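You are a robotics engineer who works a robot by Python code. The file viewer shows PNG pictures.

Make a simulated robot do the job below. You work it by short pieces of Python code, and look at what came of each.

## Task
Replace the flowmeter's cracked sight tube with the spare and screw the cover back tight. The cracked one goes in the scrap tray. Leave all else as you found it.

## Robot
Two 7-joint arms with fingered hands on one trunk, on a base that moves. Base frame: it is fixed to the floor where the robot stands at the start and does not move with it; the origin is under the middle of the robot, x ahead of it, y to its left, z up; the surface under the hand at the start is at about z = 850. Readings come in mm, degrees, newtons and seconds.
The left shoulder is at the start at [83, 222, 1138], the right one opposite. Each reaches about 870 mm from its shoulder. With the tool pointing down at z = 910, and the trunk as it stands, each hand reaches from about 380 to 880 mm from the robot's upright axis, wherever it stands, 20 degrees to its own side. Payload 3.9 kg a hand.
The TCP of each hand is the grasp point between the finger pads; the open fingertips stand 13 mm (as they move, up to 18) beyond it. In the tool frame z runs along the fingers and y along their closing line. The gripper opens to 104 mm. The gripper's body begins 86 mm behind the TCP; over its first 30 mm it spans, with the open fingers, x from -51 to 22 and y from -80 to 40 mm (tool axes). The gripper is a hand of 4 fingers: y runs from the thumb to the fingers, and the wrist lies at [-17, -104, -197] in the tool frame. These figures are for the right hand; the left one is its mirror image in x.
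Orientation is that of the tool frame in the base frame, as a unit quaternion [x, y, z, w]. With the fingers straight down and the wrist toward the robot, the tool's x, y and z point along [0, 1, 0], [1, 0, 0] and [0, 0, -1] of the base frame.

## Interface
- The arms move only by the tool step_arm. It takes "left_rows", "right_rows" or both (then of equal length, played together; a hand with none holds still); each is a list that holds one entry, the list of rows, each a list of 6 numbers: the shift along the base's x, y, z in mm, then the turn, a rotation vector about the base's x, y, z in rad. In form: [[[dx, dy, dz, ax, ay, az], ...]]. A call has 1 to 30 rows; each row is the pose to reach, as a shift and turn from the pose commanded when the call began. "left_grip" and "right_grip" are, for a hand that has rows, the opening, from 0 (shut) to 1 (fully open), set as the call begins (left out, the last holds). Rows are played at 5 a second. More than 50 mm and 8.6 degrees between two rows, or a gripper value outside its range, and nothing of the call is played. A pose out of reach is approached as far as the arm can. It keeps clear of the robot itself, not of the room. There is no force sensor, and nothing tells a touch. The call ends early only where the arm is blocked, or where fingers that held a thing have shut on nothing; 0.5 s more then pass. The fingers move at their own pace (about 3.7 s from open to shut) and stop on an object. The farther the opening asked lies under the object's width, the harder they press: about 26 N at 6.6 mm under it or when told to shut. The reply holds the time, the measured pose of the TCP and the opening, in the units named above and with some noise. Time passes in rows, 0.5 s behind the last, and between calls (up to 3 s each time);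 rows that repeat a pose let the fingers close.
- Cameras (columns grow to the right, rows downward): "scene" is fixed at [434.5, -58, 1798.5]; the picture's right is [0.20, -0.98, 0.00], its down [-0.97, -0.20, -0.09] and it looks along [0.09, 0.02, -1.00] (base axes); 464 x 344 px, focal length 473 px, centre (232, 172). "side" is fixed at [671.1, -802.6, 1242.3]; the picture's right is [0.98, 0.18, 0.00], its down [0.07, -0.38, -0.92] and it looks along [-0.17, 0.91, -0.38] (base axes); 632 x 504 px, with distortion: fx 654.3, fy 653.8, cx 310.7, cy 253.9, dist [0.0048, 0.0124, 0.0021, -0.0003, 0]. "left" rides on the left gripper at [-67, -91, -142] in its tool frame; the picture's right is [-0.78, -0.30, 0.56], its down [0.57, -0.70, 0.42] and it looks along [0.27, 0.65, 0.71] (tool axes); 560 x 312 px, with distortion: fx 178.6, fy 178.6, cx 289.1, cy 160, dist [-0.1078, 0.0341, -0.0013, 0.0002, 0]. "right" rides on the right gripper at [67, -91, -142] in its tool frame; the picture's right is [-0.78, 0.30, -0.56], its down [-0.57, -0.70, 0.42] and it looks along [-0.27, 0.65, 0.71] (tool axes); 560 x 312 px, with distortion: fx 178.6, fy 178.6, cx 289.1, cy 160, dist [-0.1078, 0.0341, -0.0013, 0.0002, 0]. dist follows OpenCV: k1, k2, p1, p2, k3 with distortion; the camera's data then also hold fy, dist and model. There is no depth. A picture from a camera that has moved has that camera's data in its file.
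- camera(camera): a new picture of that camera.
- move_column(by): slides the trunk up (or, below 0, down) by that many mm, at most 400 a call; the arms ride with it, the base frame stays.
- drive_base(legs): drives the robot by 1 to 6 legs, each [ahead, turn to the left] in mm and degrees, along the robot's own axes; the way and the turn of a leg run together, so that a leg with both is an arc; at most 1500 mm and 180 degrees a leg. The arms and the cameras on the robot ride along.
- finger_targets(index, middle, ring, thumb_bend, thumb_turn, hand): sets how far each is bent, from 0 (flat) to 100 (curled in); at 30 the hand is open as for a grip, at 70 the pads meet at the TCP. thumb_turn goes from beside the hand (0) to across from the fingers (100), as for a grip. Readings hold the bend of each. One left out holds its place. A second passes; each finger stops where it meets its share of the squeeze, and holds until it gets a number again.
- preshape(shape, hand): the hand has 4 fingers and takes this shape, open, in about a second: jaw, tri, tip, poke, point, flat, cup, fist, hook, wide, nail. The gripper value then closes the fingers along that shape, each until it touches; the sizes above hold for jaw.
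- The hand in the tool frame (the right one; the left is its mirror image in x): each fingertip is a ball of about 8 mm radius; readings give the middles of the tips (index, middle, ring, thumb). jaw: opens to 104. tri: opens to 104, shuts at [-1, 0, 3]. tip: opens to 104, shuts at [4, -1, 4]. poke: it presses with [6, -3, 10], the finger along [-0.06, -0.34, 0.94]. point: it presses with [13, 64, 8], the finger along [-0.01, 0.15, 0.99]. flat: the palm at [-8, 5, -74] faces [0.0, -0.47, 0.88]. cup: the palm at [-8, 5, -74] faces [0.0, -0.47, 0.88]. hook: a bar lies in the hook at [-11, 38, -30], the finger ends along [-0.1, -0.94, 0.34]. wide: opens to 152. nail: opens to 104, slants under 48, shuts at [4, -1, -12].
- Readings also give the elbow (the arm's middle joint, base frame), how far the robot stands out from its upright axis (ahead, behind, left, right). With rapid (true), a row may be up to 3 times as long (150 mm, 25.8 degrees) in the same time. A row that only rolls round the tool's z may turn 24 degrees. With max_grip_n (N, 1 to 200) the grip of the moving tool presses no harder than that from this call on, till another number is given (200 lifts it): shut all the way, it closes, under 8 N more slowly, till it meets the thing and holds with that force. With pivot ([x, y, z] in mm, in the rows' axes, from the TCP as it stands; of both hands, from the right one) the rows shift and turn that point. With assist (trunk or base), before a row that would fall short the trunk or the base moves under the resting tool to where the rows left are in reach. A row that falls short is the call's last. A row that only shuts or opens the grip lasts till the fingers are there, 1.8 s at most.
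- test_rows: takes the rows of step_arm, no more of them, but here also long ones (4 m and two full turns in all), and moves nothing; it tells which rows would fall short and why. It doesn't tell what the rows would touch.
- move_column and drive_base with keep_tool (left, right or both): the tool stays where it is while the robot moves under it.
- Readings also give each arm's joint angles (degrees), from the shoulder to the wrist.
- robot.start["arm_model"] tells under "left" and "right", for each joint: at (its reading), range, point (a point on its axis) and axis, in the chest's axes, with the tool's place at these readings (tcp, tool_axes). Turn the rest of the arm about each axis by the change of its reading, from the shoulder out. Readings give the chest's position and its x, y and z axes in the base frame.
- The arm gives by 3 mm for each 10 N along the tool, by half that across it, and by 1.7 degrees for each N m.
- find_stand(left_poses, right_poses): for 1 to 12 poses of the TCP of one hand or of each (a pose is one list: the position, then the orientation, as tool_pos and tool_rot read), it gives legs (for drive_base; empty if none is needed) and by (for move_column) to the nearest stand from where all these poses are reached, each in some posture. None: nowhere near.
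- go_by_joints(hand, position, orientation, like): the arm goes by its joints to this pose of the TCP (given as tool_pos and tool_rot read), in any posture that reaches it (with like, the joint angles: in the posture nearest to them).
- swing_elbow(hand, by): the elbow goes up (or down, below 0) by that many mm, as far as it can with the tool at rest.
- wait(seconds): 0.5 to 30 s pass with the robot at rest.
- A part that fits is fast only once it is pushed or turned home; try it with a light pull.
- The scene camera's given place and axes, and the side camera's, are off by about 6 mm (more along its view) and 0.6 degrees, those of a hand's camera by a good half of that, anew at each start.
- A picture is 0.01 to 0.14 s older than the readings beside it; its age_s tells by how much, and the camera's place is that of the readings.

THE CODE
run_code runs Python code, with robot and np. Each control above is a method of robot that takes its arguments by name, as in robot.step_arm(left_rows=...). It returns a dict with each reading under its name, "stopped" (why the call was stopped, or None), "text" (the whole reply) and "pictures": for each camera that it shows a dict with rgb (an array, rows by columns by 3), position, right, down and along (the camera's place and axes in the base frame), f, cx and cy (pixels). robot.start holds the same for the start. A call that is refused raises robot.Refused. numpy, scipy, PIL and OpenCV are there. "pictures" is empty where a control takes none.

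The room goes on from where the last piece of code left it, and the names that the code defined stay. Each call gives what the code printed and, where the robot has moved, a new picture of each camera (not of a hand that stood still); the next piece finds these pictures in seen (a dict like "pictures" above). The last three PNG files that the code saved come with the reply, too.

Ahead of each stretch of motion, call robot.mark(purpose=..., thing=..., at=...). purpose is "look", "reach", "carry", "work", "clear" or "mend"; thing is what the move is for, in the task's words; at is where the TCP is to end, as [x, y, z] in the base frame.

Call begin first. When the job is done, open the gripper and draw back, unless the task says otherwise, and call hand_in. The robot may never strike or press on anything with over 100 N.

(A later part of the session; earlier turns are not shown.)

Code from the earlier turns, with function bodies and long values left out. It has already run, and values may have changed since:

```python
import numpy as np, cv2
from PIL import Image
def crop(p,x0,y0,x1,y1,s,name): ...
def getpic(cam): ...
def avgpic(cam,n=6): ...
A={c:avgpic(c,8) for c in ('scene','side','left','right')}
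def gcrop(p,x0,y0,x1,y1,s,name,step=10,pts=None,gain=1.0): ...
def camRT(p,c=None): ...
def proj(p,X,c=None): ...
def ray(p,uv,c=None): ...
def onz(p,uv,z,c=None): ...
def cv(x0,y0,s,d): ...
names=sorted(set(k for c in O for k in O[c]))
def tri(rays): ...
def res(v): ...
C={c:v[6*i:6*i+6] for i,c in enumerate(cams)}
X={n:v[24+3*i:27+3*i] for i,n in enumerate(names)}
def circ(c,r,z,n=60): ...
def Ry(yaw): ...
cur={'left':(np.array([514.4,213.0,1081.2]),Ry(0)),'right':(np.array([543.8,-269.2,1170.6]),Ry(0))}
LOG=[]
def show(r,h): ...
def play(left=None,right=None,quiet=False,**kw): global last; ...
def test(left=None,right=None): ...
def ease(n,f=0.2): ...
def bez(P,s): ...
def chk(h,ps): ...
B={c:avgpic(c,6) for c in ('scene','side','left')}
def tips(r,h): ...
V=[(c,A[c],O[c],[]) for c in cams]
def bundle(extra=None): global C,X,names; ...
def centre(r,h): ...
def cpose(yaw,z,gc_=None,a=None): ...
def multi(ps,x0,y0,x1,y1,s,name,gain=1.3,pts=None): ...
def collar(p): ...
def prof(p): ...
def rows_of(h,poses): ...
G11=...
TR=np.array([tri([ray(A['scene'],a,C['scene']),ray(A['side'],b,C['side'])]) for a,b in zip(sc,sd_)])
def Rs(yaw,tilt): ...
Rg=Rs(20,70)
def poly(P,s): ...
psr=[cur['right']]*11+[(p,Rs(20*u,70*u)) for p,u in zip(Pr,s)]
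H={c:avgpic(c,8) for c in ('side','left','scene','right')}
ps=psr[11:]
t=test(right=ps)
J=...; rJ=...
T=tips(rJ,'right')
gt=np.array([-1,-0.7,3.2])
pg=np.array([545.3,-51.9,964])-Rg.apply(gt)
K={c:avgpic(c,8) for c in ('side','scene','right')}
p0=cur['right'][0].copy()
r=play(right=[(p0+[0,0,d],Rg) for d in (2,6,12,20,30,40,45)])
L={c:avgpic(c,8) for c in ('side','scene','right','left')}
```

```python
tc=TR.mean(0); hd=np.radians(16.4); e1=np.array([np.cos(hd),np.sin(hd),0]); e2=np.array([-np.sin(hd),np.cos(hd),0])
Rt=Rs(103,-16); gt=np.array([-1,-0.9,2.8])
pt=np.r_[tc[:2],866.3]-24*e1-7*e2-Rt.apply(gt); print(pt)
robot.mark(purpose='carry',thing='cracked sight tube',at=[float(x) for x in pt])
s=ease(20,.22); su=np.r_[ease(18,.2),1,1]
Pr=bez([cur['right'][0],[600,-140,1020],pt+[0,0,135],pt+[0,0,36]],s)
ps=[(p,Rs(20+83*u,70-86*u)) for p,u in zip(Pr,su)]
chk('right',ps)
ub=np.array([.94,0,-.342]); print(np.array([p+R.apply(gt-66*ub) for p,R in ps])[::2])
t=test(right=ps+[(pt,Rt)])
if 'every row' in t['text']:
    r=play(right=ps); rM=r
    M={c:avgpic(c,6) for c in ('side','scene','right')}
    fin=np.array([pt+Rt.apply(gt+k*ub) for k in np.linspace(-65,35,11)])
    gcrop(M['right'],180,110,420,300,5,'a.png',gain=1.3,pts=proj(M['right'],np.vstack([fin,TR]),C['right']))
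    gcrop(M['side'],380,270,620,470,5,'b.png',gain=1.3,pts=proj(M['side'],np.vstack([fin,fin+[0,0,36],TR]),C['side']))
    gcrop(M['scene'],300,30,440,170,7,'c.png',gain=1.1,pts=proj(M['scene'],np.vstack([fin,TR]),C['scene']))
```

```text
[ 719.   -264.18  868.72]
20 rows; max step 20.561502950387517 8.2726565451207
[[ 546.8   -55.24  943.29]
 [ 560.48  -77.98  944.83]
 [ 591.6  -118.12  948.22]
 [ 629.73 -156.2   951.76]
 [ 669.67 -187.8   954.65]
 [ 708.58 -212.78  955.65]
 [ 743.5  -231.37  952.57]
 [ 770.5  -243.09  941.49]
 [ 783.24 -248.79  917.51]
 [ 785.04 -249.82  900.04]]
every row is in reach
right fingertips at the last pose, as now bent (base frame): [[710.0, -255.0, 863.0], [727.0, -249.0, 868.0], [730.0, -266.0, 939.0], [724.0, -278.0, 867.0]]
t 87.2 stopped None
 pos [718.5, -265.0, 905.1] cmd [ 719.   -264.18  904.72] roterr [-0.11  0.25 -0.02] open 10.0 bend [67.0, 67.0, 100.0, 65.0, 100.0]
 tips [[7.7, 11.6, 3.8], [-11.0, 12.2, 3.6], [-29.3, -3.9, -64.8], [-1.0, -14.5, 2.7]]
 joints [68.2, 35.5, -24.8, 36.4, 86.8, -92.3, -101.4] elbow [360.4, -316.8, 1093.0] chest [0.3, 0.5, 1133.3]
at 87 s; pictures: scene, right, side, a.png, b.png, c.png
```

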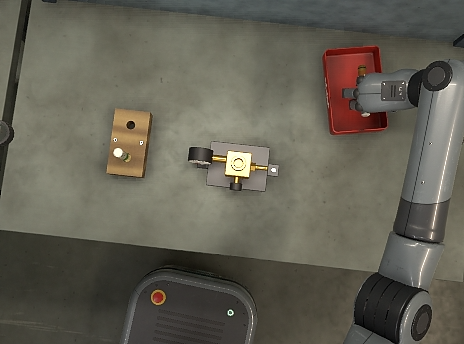

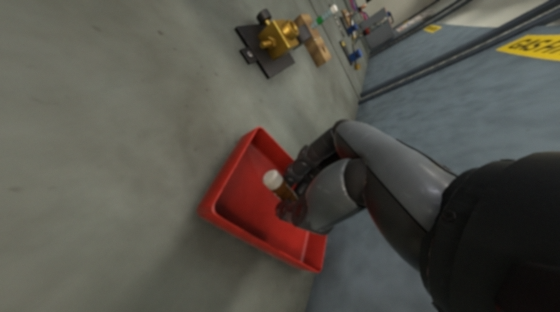

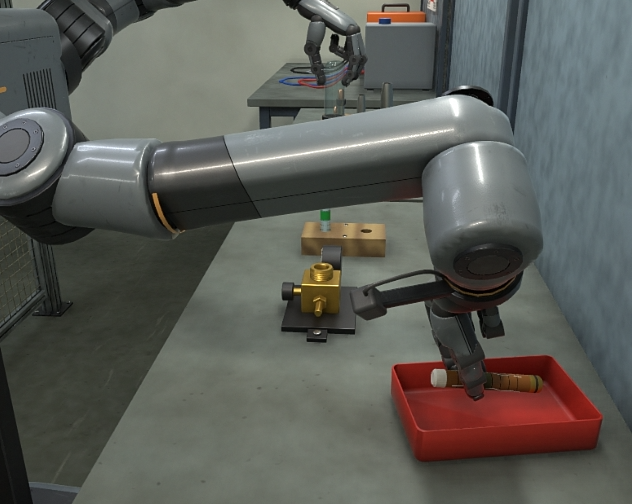

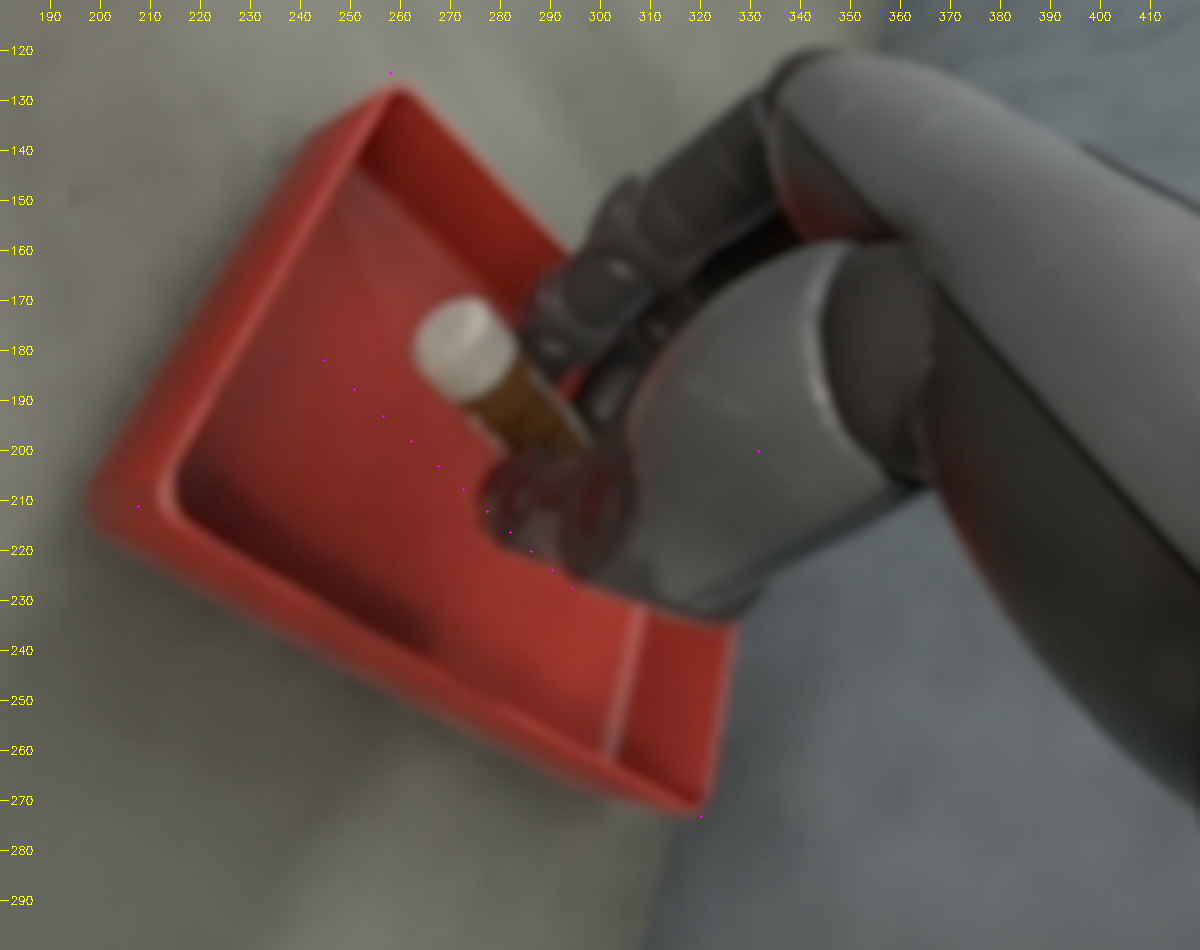

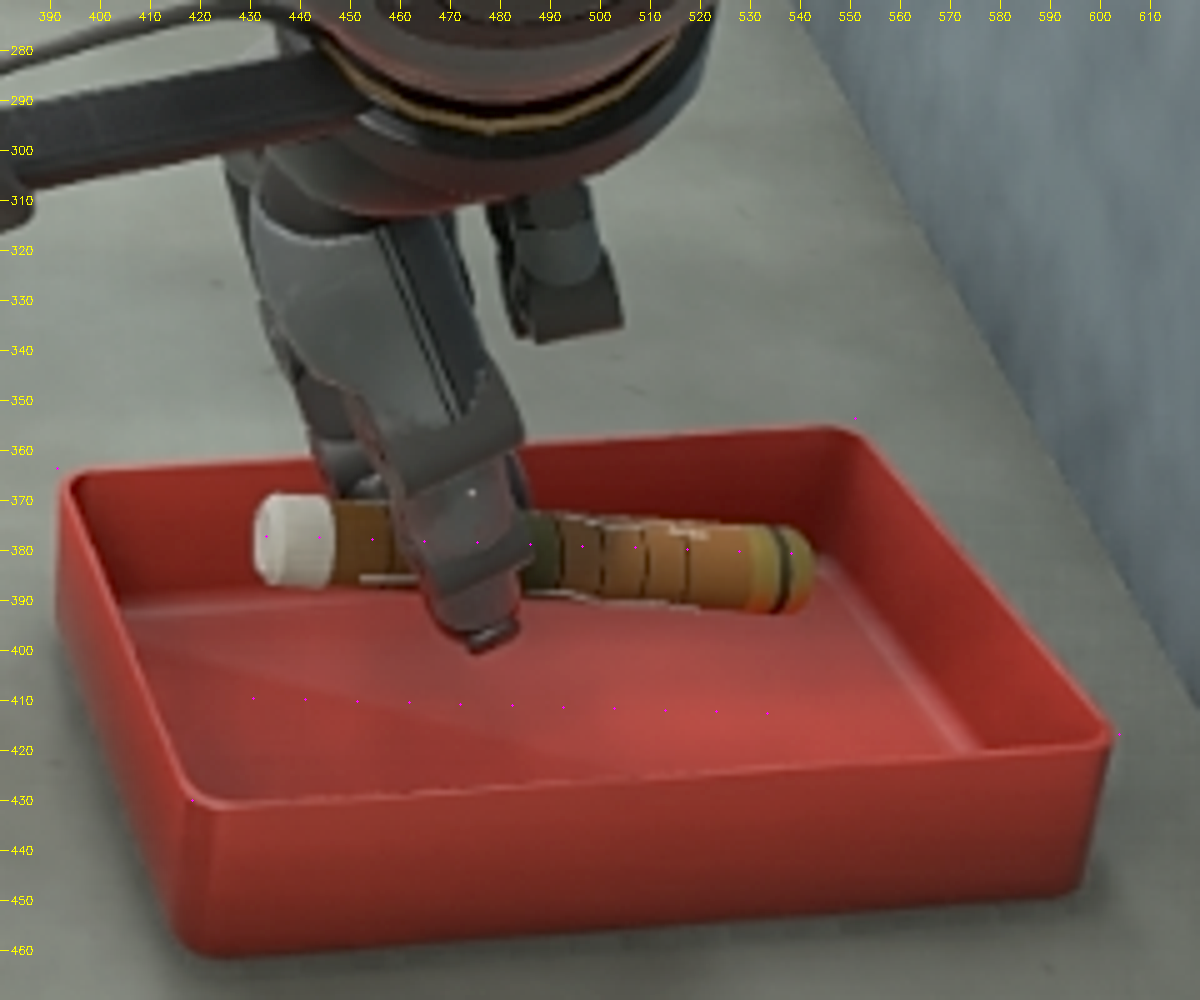

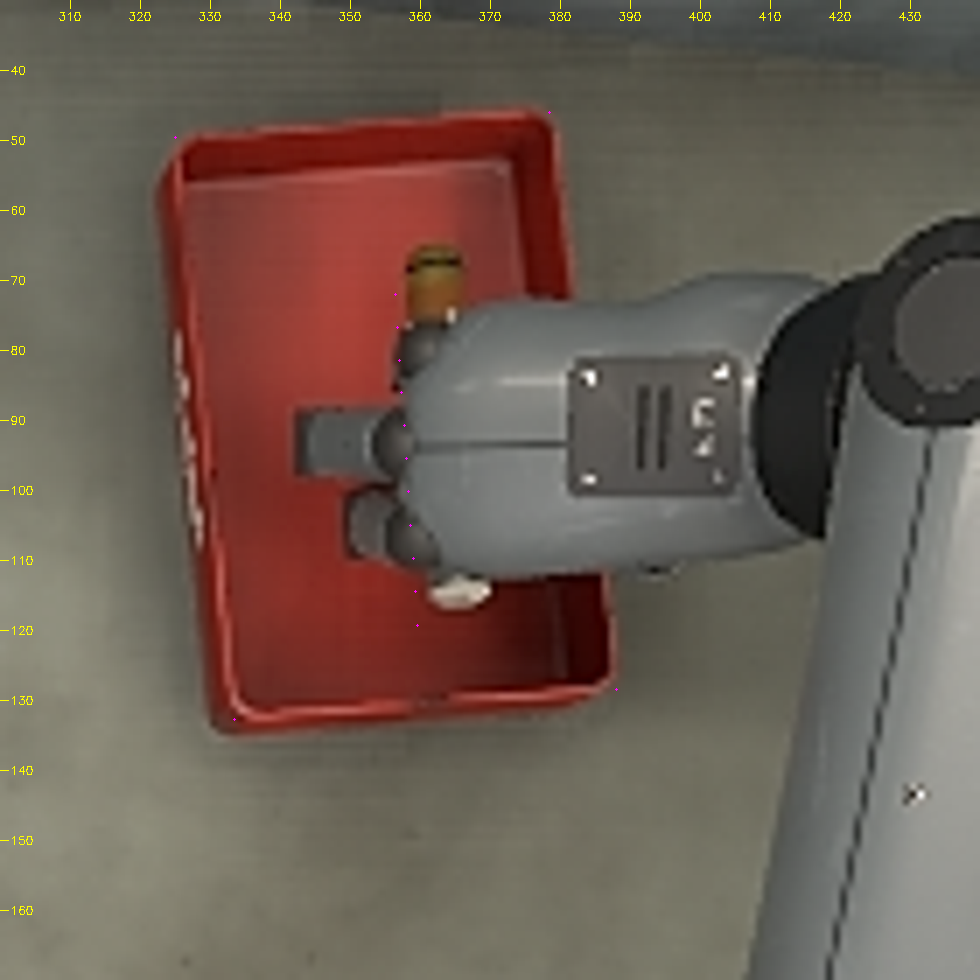

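```python
def t2(a,b,pa=None,pb=None):
    rs=[ray(A['side'],a,C['side']),ray(A['scene'],b,C['scene'])]; q=tri(rs)
    return q,proj(A['side'],q,C['side'])[0]-a,proj(A['scene'],q,C['scene'])[0]-b
print('top',t2((433.5,378),(365.5,114.6)))
print('ring',t2((534.5,384),(361.6,68.3)))
print('end',t2((540,384.5),(361.6,66)))
print('floor corner',t2((544,383),(326.3,56.3)))
print('wood bottom corner',tri([ray(A['side'],(270+805/7,170+610/7),C['side']),(X['wpm'],np.array([0,0,1.]))]), tri([ray(A['side'],(270+595/7,170+1151/7),C['side']),(X['ppm'],np.array([0,0,1.]))]))
# seat and tube at the flowmeter
axs=np.array([545.2,-52.15])
pts=np.vstack([circ(axs,14.5,910,40),circ(axs,9,910,30),circ(axs,14.5,897,40),circ(axs+[0,0],7.7,948,30),circ(axs,6,942.5,30)])
gcrop(L['side'],300,225,345,290,16,'a.png',pts=proj(L['side'],pts,C['side']),gain=1.3)
gcrop(M['scene'],222,147,256,181,24,'b.png',pts=proj(M['scene'],pts[:70],C['scene']),gain=0.6)
gcrop(L['right'],305,220,360,275,16,'c.png',pts=proj(L['right'],pts[:110],C['right']),gain=1.2)
```

```text
top (array([ 687.97, -273.9 ,  904.95]), array([ 0.86, -0.15]), array([-0.05,  0.41]))
ring (array([ 781.2 , -252.11,  895.02]), array([ 0.42, -0.09]), array([-0.05,  0.2 ]))
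end (array([ 786.14, -251.38,  894.54]), array([ 0.26, -0.06]), array([-0.03,  0.12]))
floor corner (array([ 805.14, -184.45,  854.97]), array([ 1.45, -0.32]), array([-0.16,  0.73]))
wood bottom corner [612.71 140.79 849.54] [ 595.44 -107.06  848.84]
at 87 s; pictures: a.png, b.png, c.png
```

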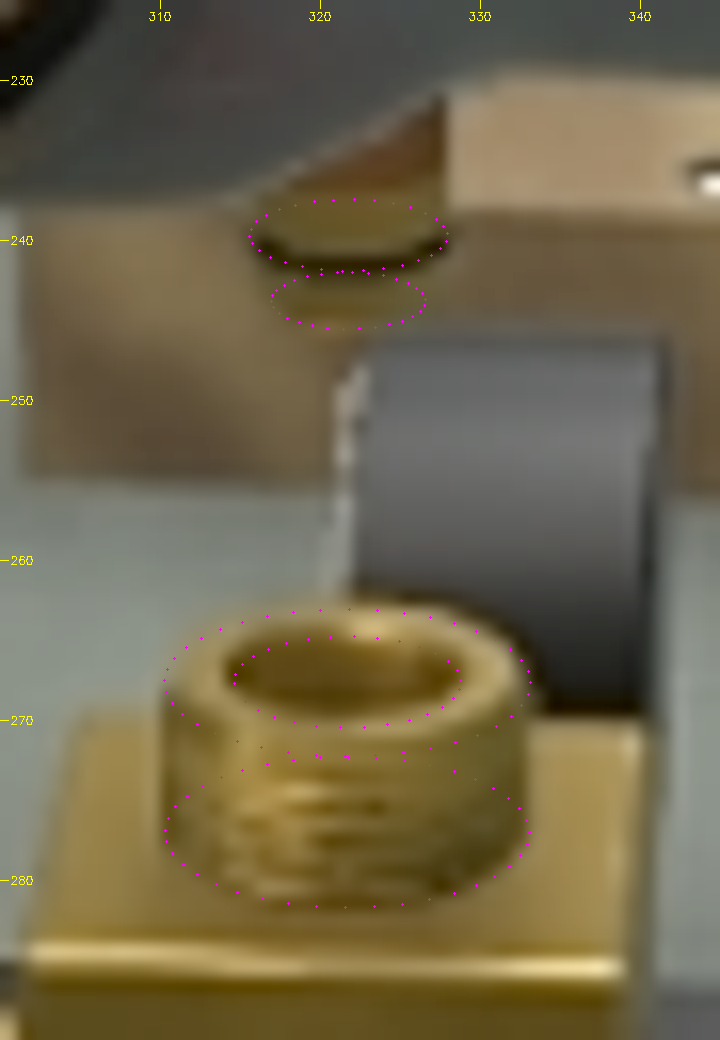

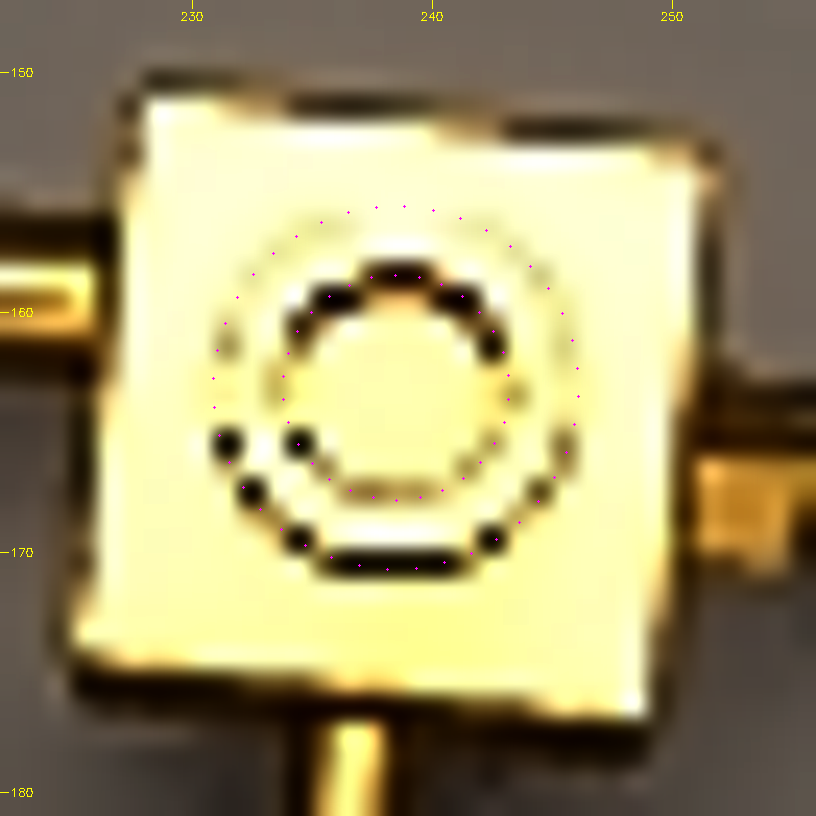

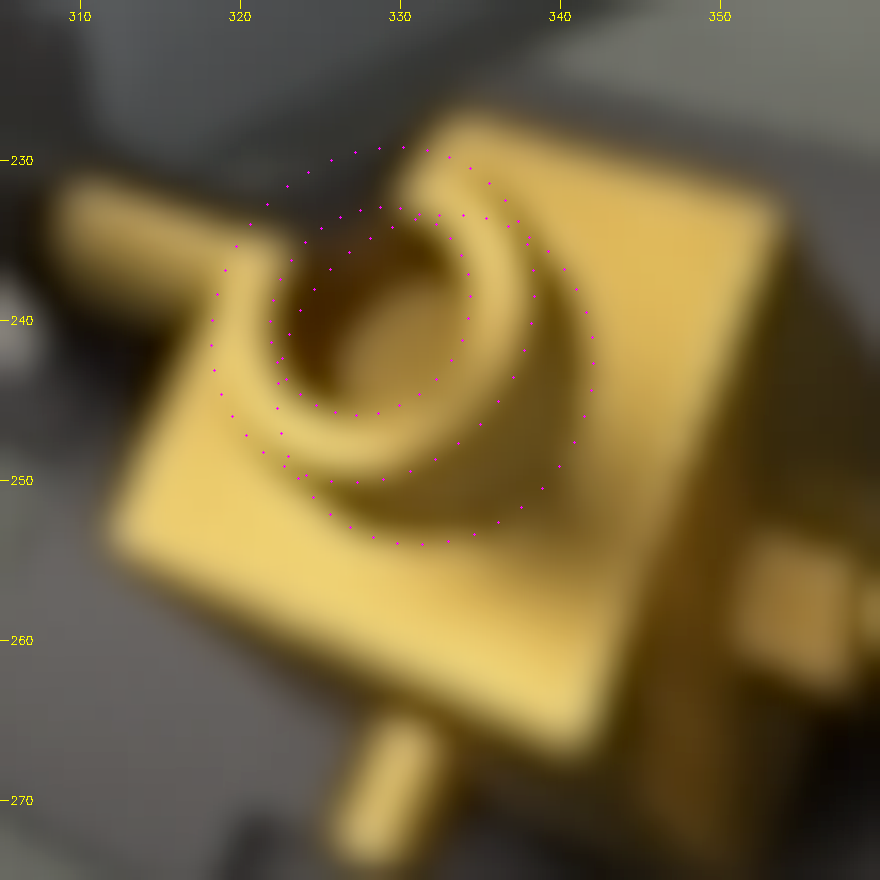

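```python
p0=cur['right'][0].copy(); s=ease(6,.35)
pe=p0+[0.5,1.0,-35.8]
r=play(right=[(p0+(pe-p0)*u,Rs(103,-16-1.5*u)) for u in s])
robot.mark(purpose='clear',thing='cracked sight tube',at=[float(x) for x in pe+[0,0,60]])
r=play(right=[cur['right']],right_grip=0.24)
N={c:avgpic(c,4) for c in ('side','scene','right')}
gcrop(N['side'],380,270,620,470,4,'a.png',gain=1.3)
sp=X['spare'][:2]
pts=np.vstack([circ(sp,8.3,949,24),circ(sp,7.8,879,24),circ(sp,7.8,910,24)])
multi([B['left']],460,100,525,160,12,'b.png',pts=[proj(B['left'],pts,C['left'])],gain=1.1)
ims=[]
for p,c in ((H['left'],'left'),(G11['left'],'left'),(H['scene'],'scene'),(K['right'],'right')):
    q=proj(p,pts,C[c]); m=q.mean(0).round().astype(int)
    gcrop(p,m[0]-22,m[1]-22,m[0]+22,m[1]+22,12,'/tmp/t.bmp',pts=q); ims.append(np.array(Image.open('/tmp/t.bmp')))
Image.fromarray(np.vstack([np.hstack(ims[:2]),np.hstack(ims[2:])])).save('c.png')
```

```text
t 88.7 stopped None
 pos [719.4, -261.4, 870.1] cmd [ 719.5  -263.18  868.92] roterr [-0.14  0.   -0.01] open 10.1 bend [68.0, 67.0, 100.0, 65.0, 100.0]
 tips [[7.7, 11.6, 3.8], [-11.0, 12.2, 3.6], [-29.3, -3.9, -64.8], [-1.0, -14.5, 2.7]]
 joints [63.9, 34.8, -24.1, 38.8, 86.3, -88.7, -103.3] elbow [354.2, -318.4, 1074.7] chest [-0.5, 0.8, 1132.2]
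t 90.2 stopped None
 pos [718.8, -262.8, 868.3] cmd [ 719.5  -263.18  868.92] roterr [-0.14  0.11 -0.12] open 24.6 bend [59.0, 61.0, 96.0, 62.0, 100.0]
 tips [[8.4, 22.4, 4.0], [-11.0, 19.9, 4.1], [-30.2, -6.4, -54.9], [-1.4, -21.8, 3.6]]
 joints [64.1, 34.8, -24.2, 38.2, 86.3, -88.8, -103.6] elbow [348.3, -319.3, 1075.3] chest [-0.5, 0.8, 1132.1]
at 90 s; pictures: scene, right, side, a.png, b.png, c.png
```

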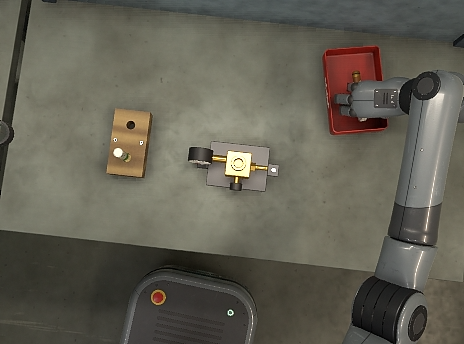

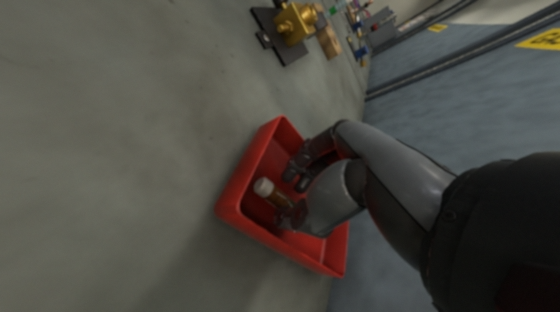

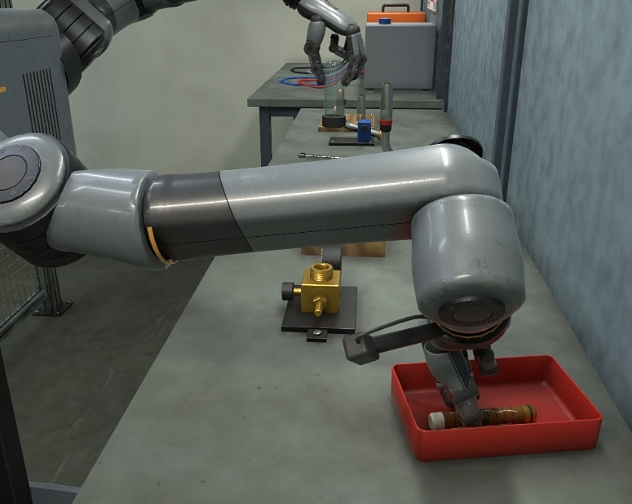

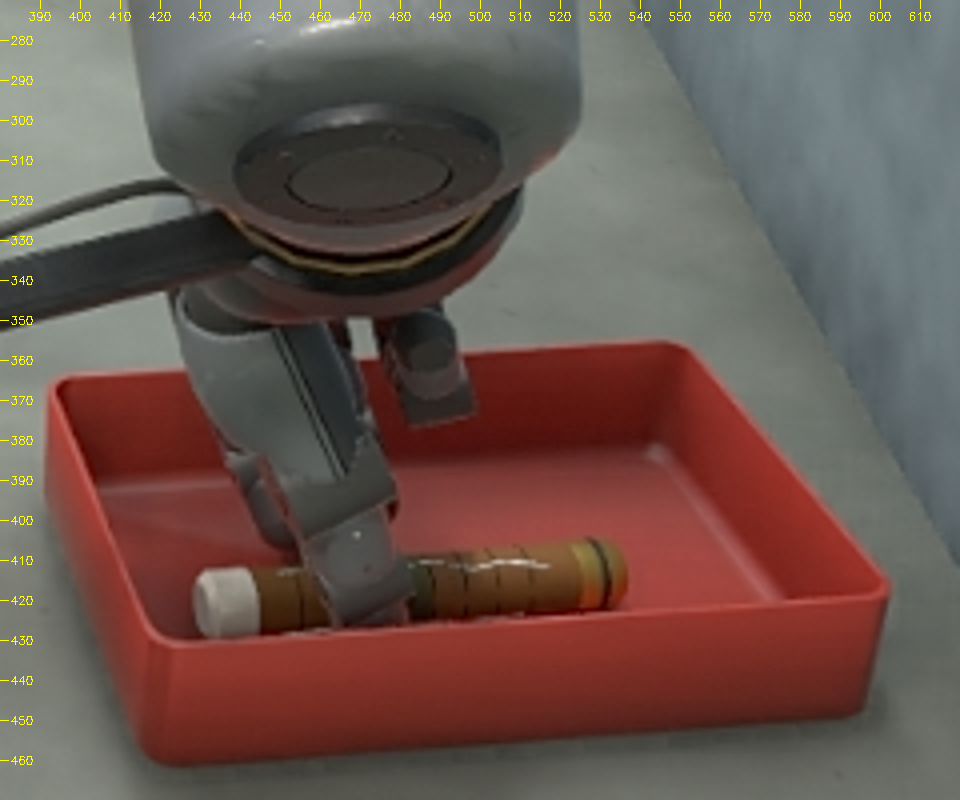

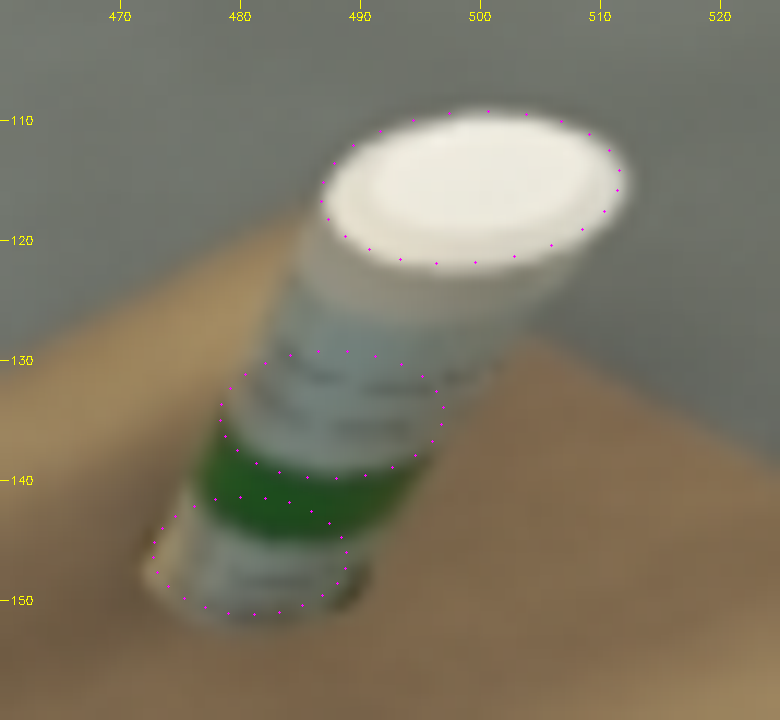

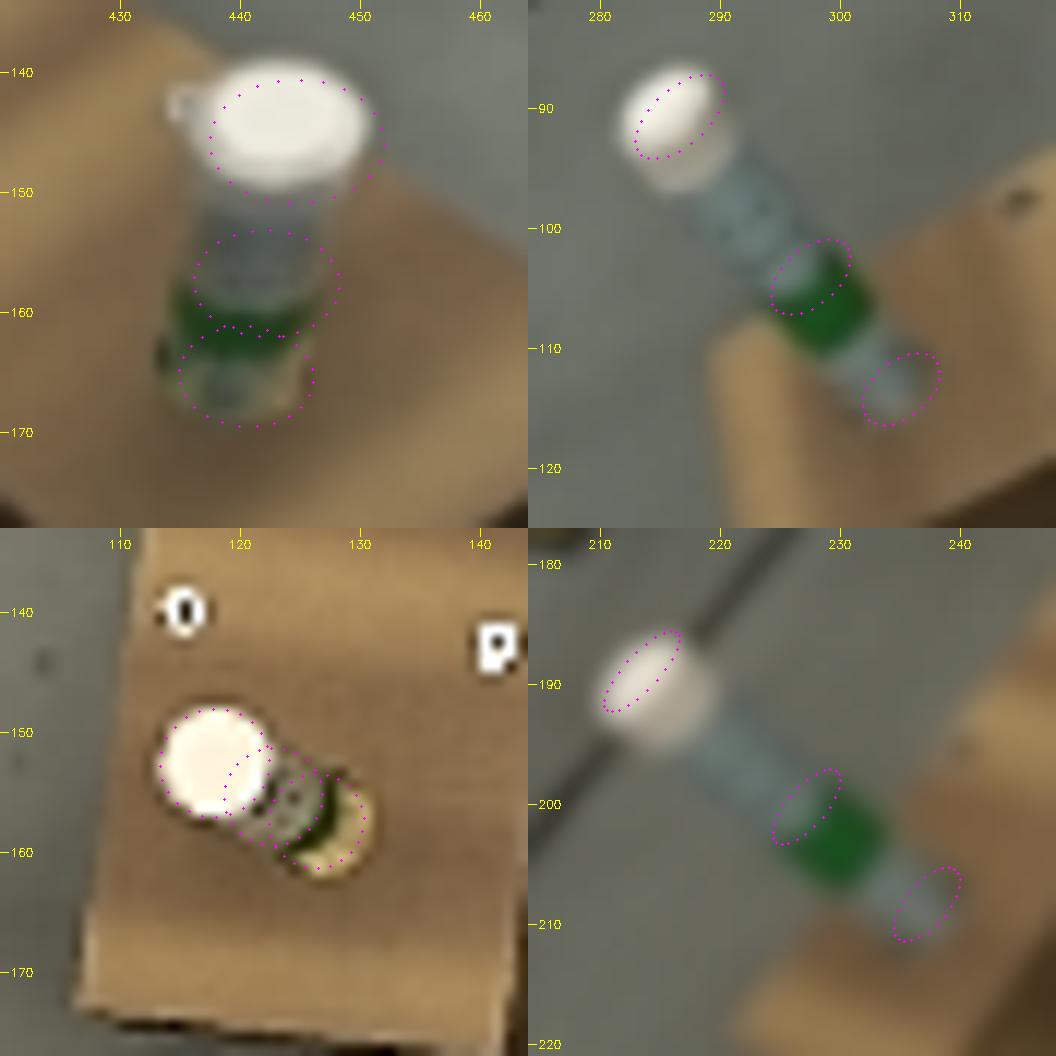

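```python
spx=np.array([514.8,167.3]); gs=np.array([-1.3,0.8,0]); Rq=Rs(45,0)
pq=np.r_[spx,982]-Rq.apply(gs)
robot.mark(purpose='reach',thing='spare sight tube',at=[float(pq[0]),float(pq[1]),932])
p0=cur['right'][0].copy()
path=np.vstack([[p0],bez([p0+[0,0,35],p0+[0,0,130],[600,0,1030],pq+[0,0,50],pq],np.linspace(0,1,200))])
_,Lt=poly(path,[0]); s=ease(22,.3); Pr,_=poly(path,s*Lt)
su=np.r_[0,0,0,ease(18,.25),1]
ps=[(p,Rs(103-58*u,-17.5*(1-u))) for p,u in zip(Pr,su)]
chk('right',ps); print(Pr[:8]); t=test(right=ps+[(pq-[0,0,50],Rq)])
if 'every row' in t['text']:
    r=play(right=ps); rQ=r
    Q={c:avgpic(c,8) for c in ('side','scene','right','left')}
    allp=np.vstack([[X[n] for n in names],tips(r,'right'),circ(spx,8.3,949,16)])
    gcrop(Q['right'],200,140,340,280,8,'a.png',pts=proj(Q['right'],allp,C['right']),gain=1.3)
    gcrop(Q['side'],280,130,400,270,8,'b.png',pts=proj(Q['side'],allp,C['side']),gain=1.3)
    gcrop(Q['left'],380,80,520,210,8,'c.png',pts=proj(Q['left'],allp,C['left']),gain=1.3)
```

```text
22 rows; max step 36.50176176043531 4.469120669415539
[[ 719.5  -263.18  871.68]
 [ 719.5  -263.18  879.98]
 [ 719.5  -263.18  893.8 ]
 [ 719.06 -262.21  913.08]
 [ 714.23 -251.64  934.81]
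 [ 704.48 -230.4   954.09]
 [ 691.04 -201.32  970.32]
 [ 676.54 -170.16  982.6 ]]
every row is in reach
right fingertips at the last pose, as now bent (base frame): [[522.0, 190.0, 928.0], [535.0, 174.0, 928.0], [529.0, 142.0, 987.0], [498.0, 152.0, 929.0]]
t 95.1 stopped None
 pos [512.6, 169.1, 982.1] cmd [513.32 167.65 982.  ] roterr [ 0.17 -0.19  0.18] open 23.9 bend [60.0, 61.0, 95.0, 62.0, 100.0]
 tips [[9.1, 19.5, 3.5], [-11.0, 19.9, 4.1], [-29.6, -7.2, -54.5], [-1.4, -21.8, 3.6]]
 joints [62.7, 14.1, -50.7, 103.4, 42.1, -86.1, 37.6] elbow [349.0, -218.3, 1020.6] chest [-0.1, 1.0, 1132.2]
at 95 s; pictures: scene, right, side, a.png, b.png, c.png
```

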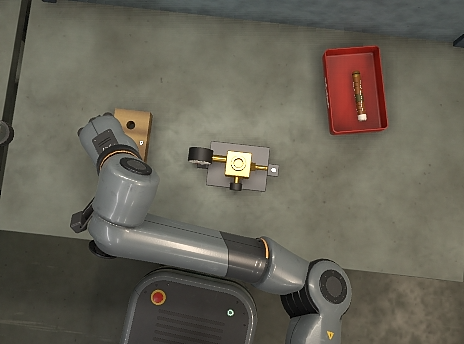

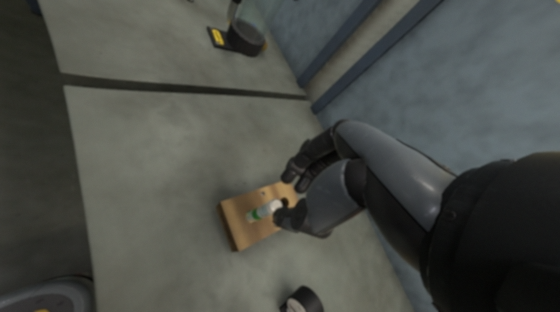

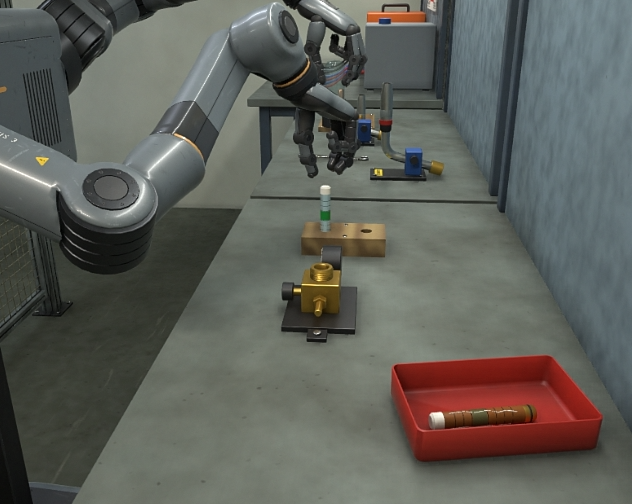

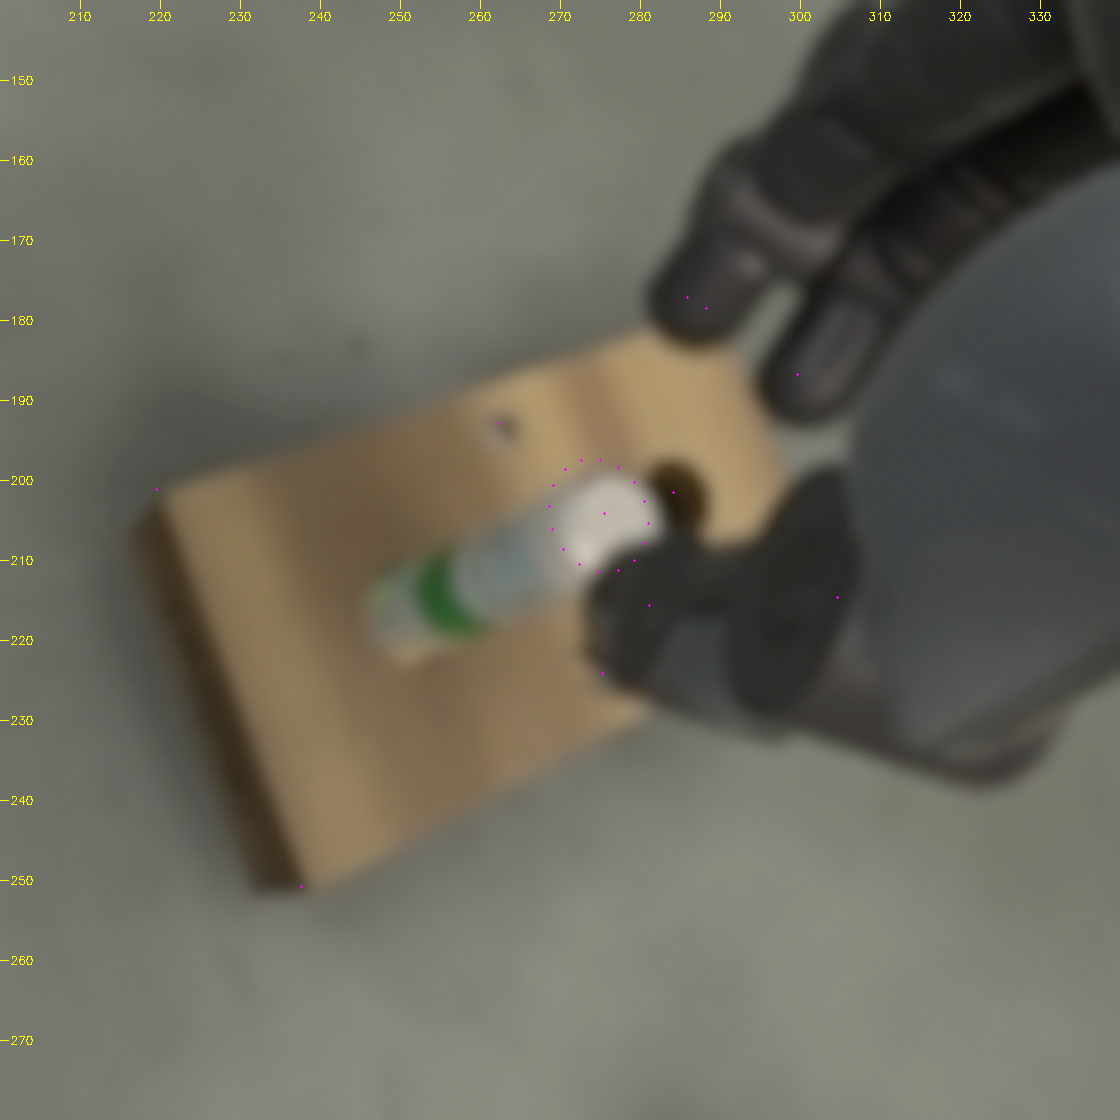

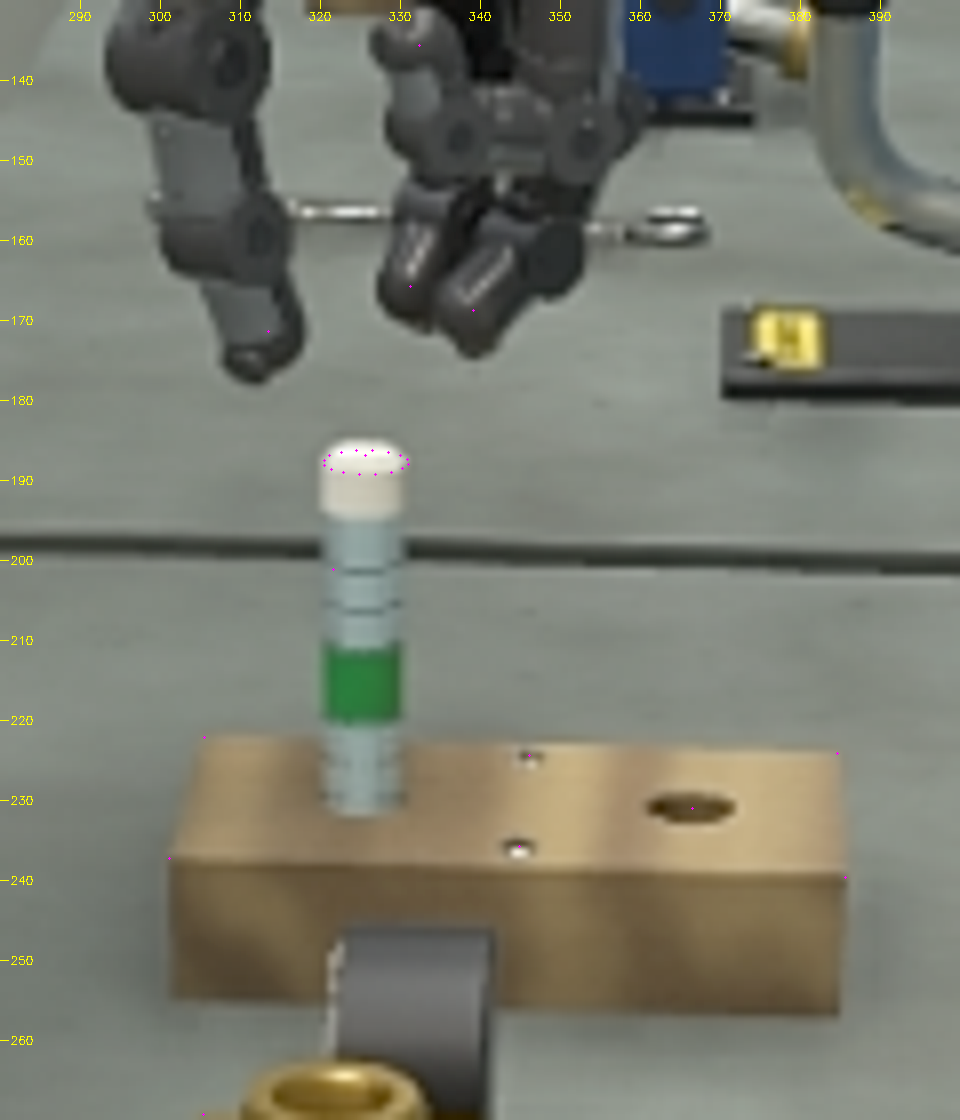

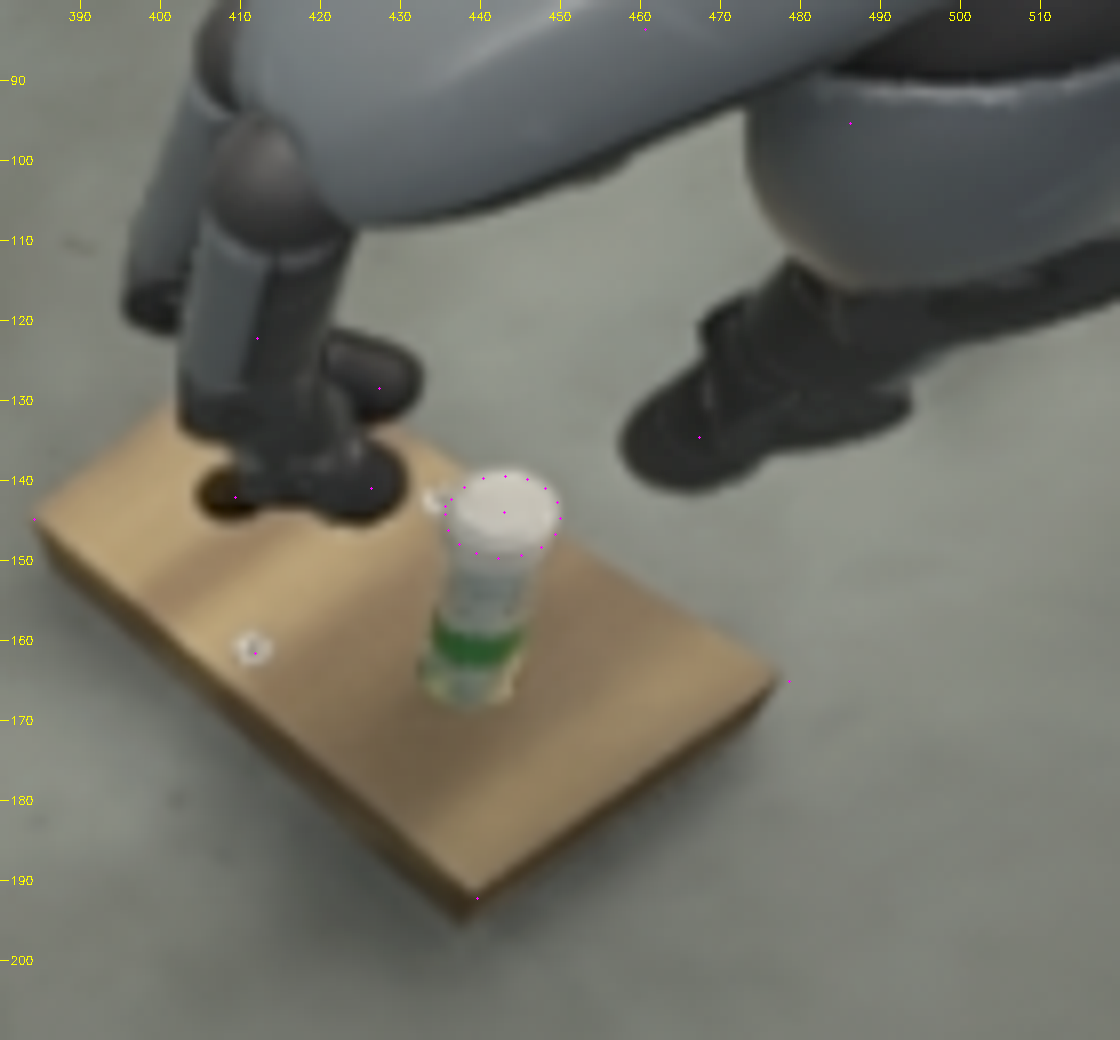

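```python
p0=cur['right'][0].copy(); pe=np.r_[p0[:2]+[1.0,-1.9],932.5]
r=play(right=[(p,Rq) for p in bez([p0,pe+[0,0,35],pe],ease(6,.3))])
r=play(right=[cur['right']],right_grip=0.0,max_grip_n=14); rS=r; f,w=centre(r,'right')
Sx={c:avgpic(c,8) for c in ('side','right','left')}
multi([Q['side'],Sx['side']],300,165,360,245,10,'a.png')
gcrop(Sx['right'],220,150,340,260,8,'b.png',gain=1.4)
gcrop(Sx['left'],380,100,500,210,8,'c.png',gain=1.4)
```

```text
t 96.7 stopped None
 pos [514.3, 166.4, 933.7] cmd [514.32 165.75 932.5 ] roterr [ 0.17 -0.19  0.18] open 23.9 bend [60.0, 61.0, 95.0, 62.0, 100.0]
 tips [[9.1, 19.5, 3.5], [-11.0, 19.9, 4.1], [-29.6, -7.2, -54.5], [-1.4, -21.8, 3.6]]
 joints [58.4, 15.6, -55.1, 103.1, 38.7, -80.7, 37.7] elbow [339.1, -229.6, 1004.0] chest [-0.1, 1.0, 1132.0]
t 98.2 stopped None
 pos [514.3, 166.4, 933.8] cmd [514.32 165.75 932.5 ] roterr [ 0.17 -0.19  0.18] open 8.7 bend [66.0, 69.0, 98.0, 66.0, 100.0]
 tips [[8.1, 12.5, 4.1], [-10.6, 9.9, 3.8], [-29.9, -7.2, -58.1], [-0.4, -11.8, 2.1]]
 joints [58.4, 15.6, -55.1, 103.1, 38.7, -80.7, 37.7] elbow [339.1, -229.6, 1004.0] chest [-0.1, 1.0, 1132.0]
 grip centre tool [ 0.07  1.67 13.48] base [515.44 167.65 930.47]
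at 98 s; pictures: scene, right, side, a.png, b.png, c.png
```

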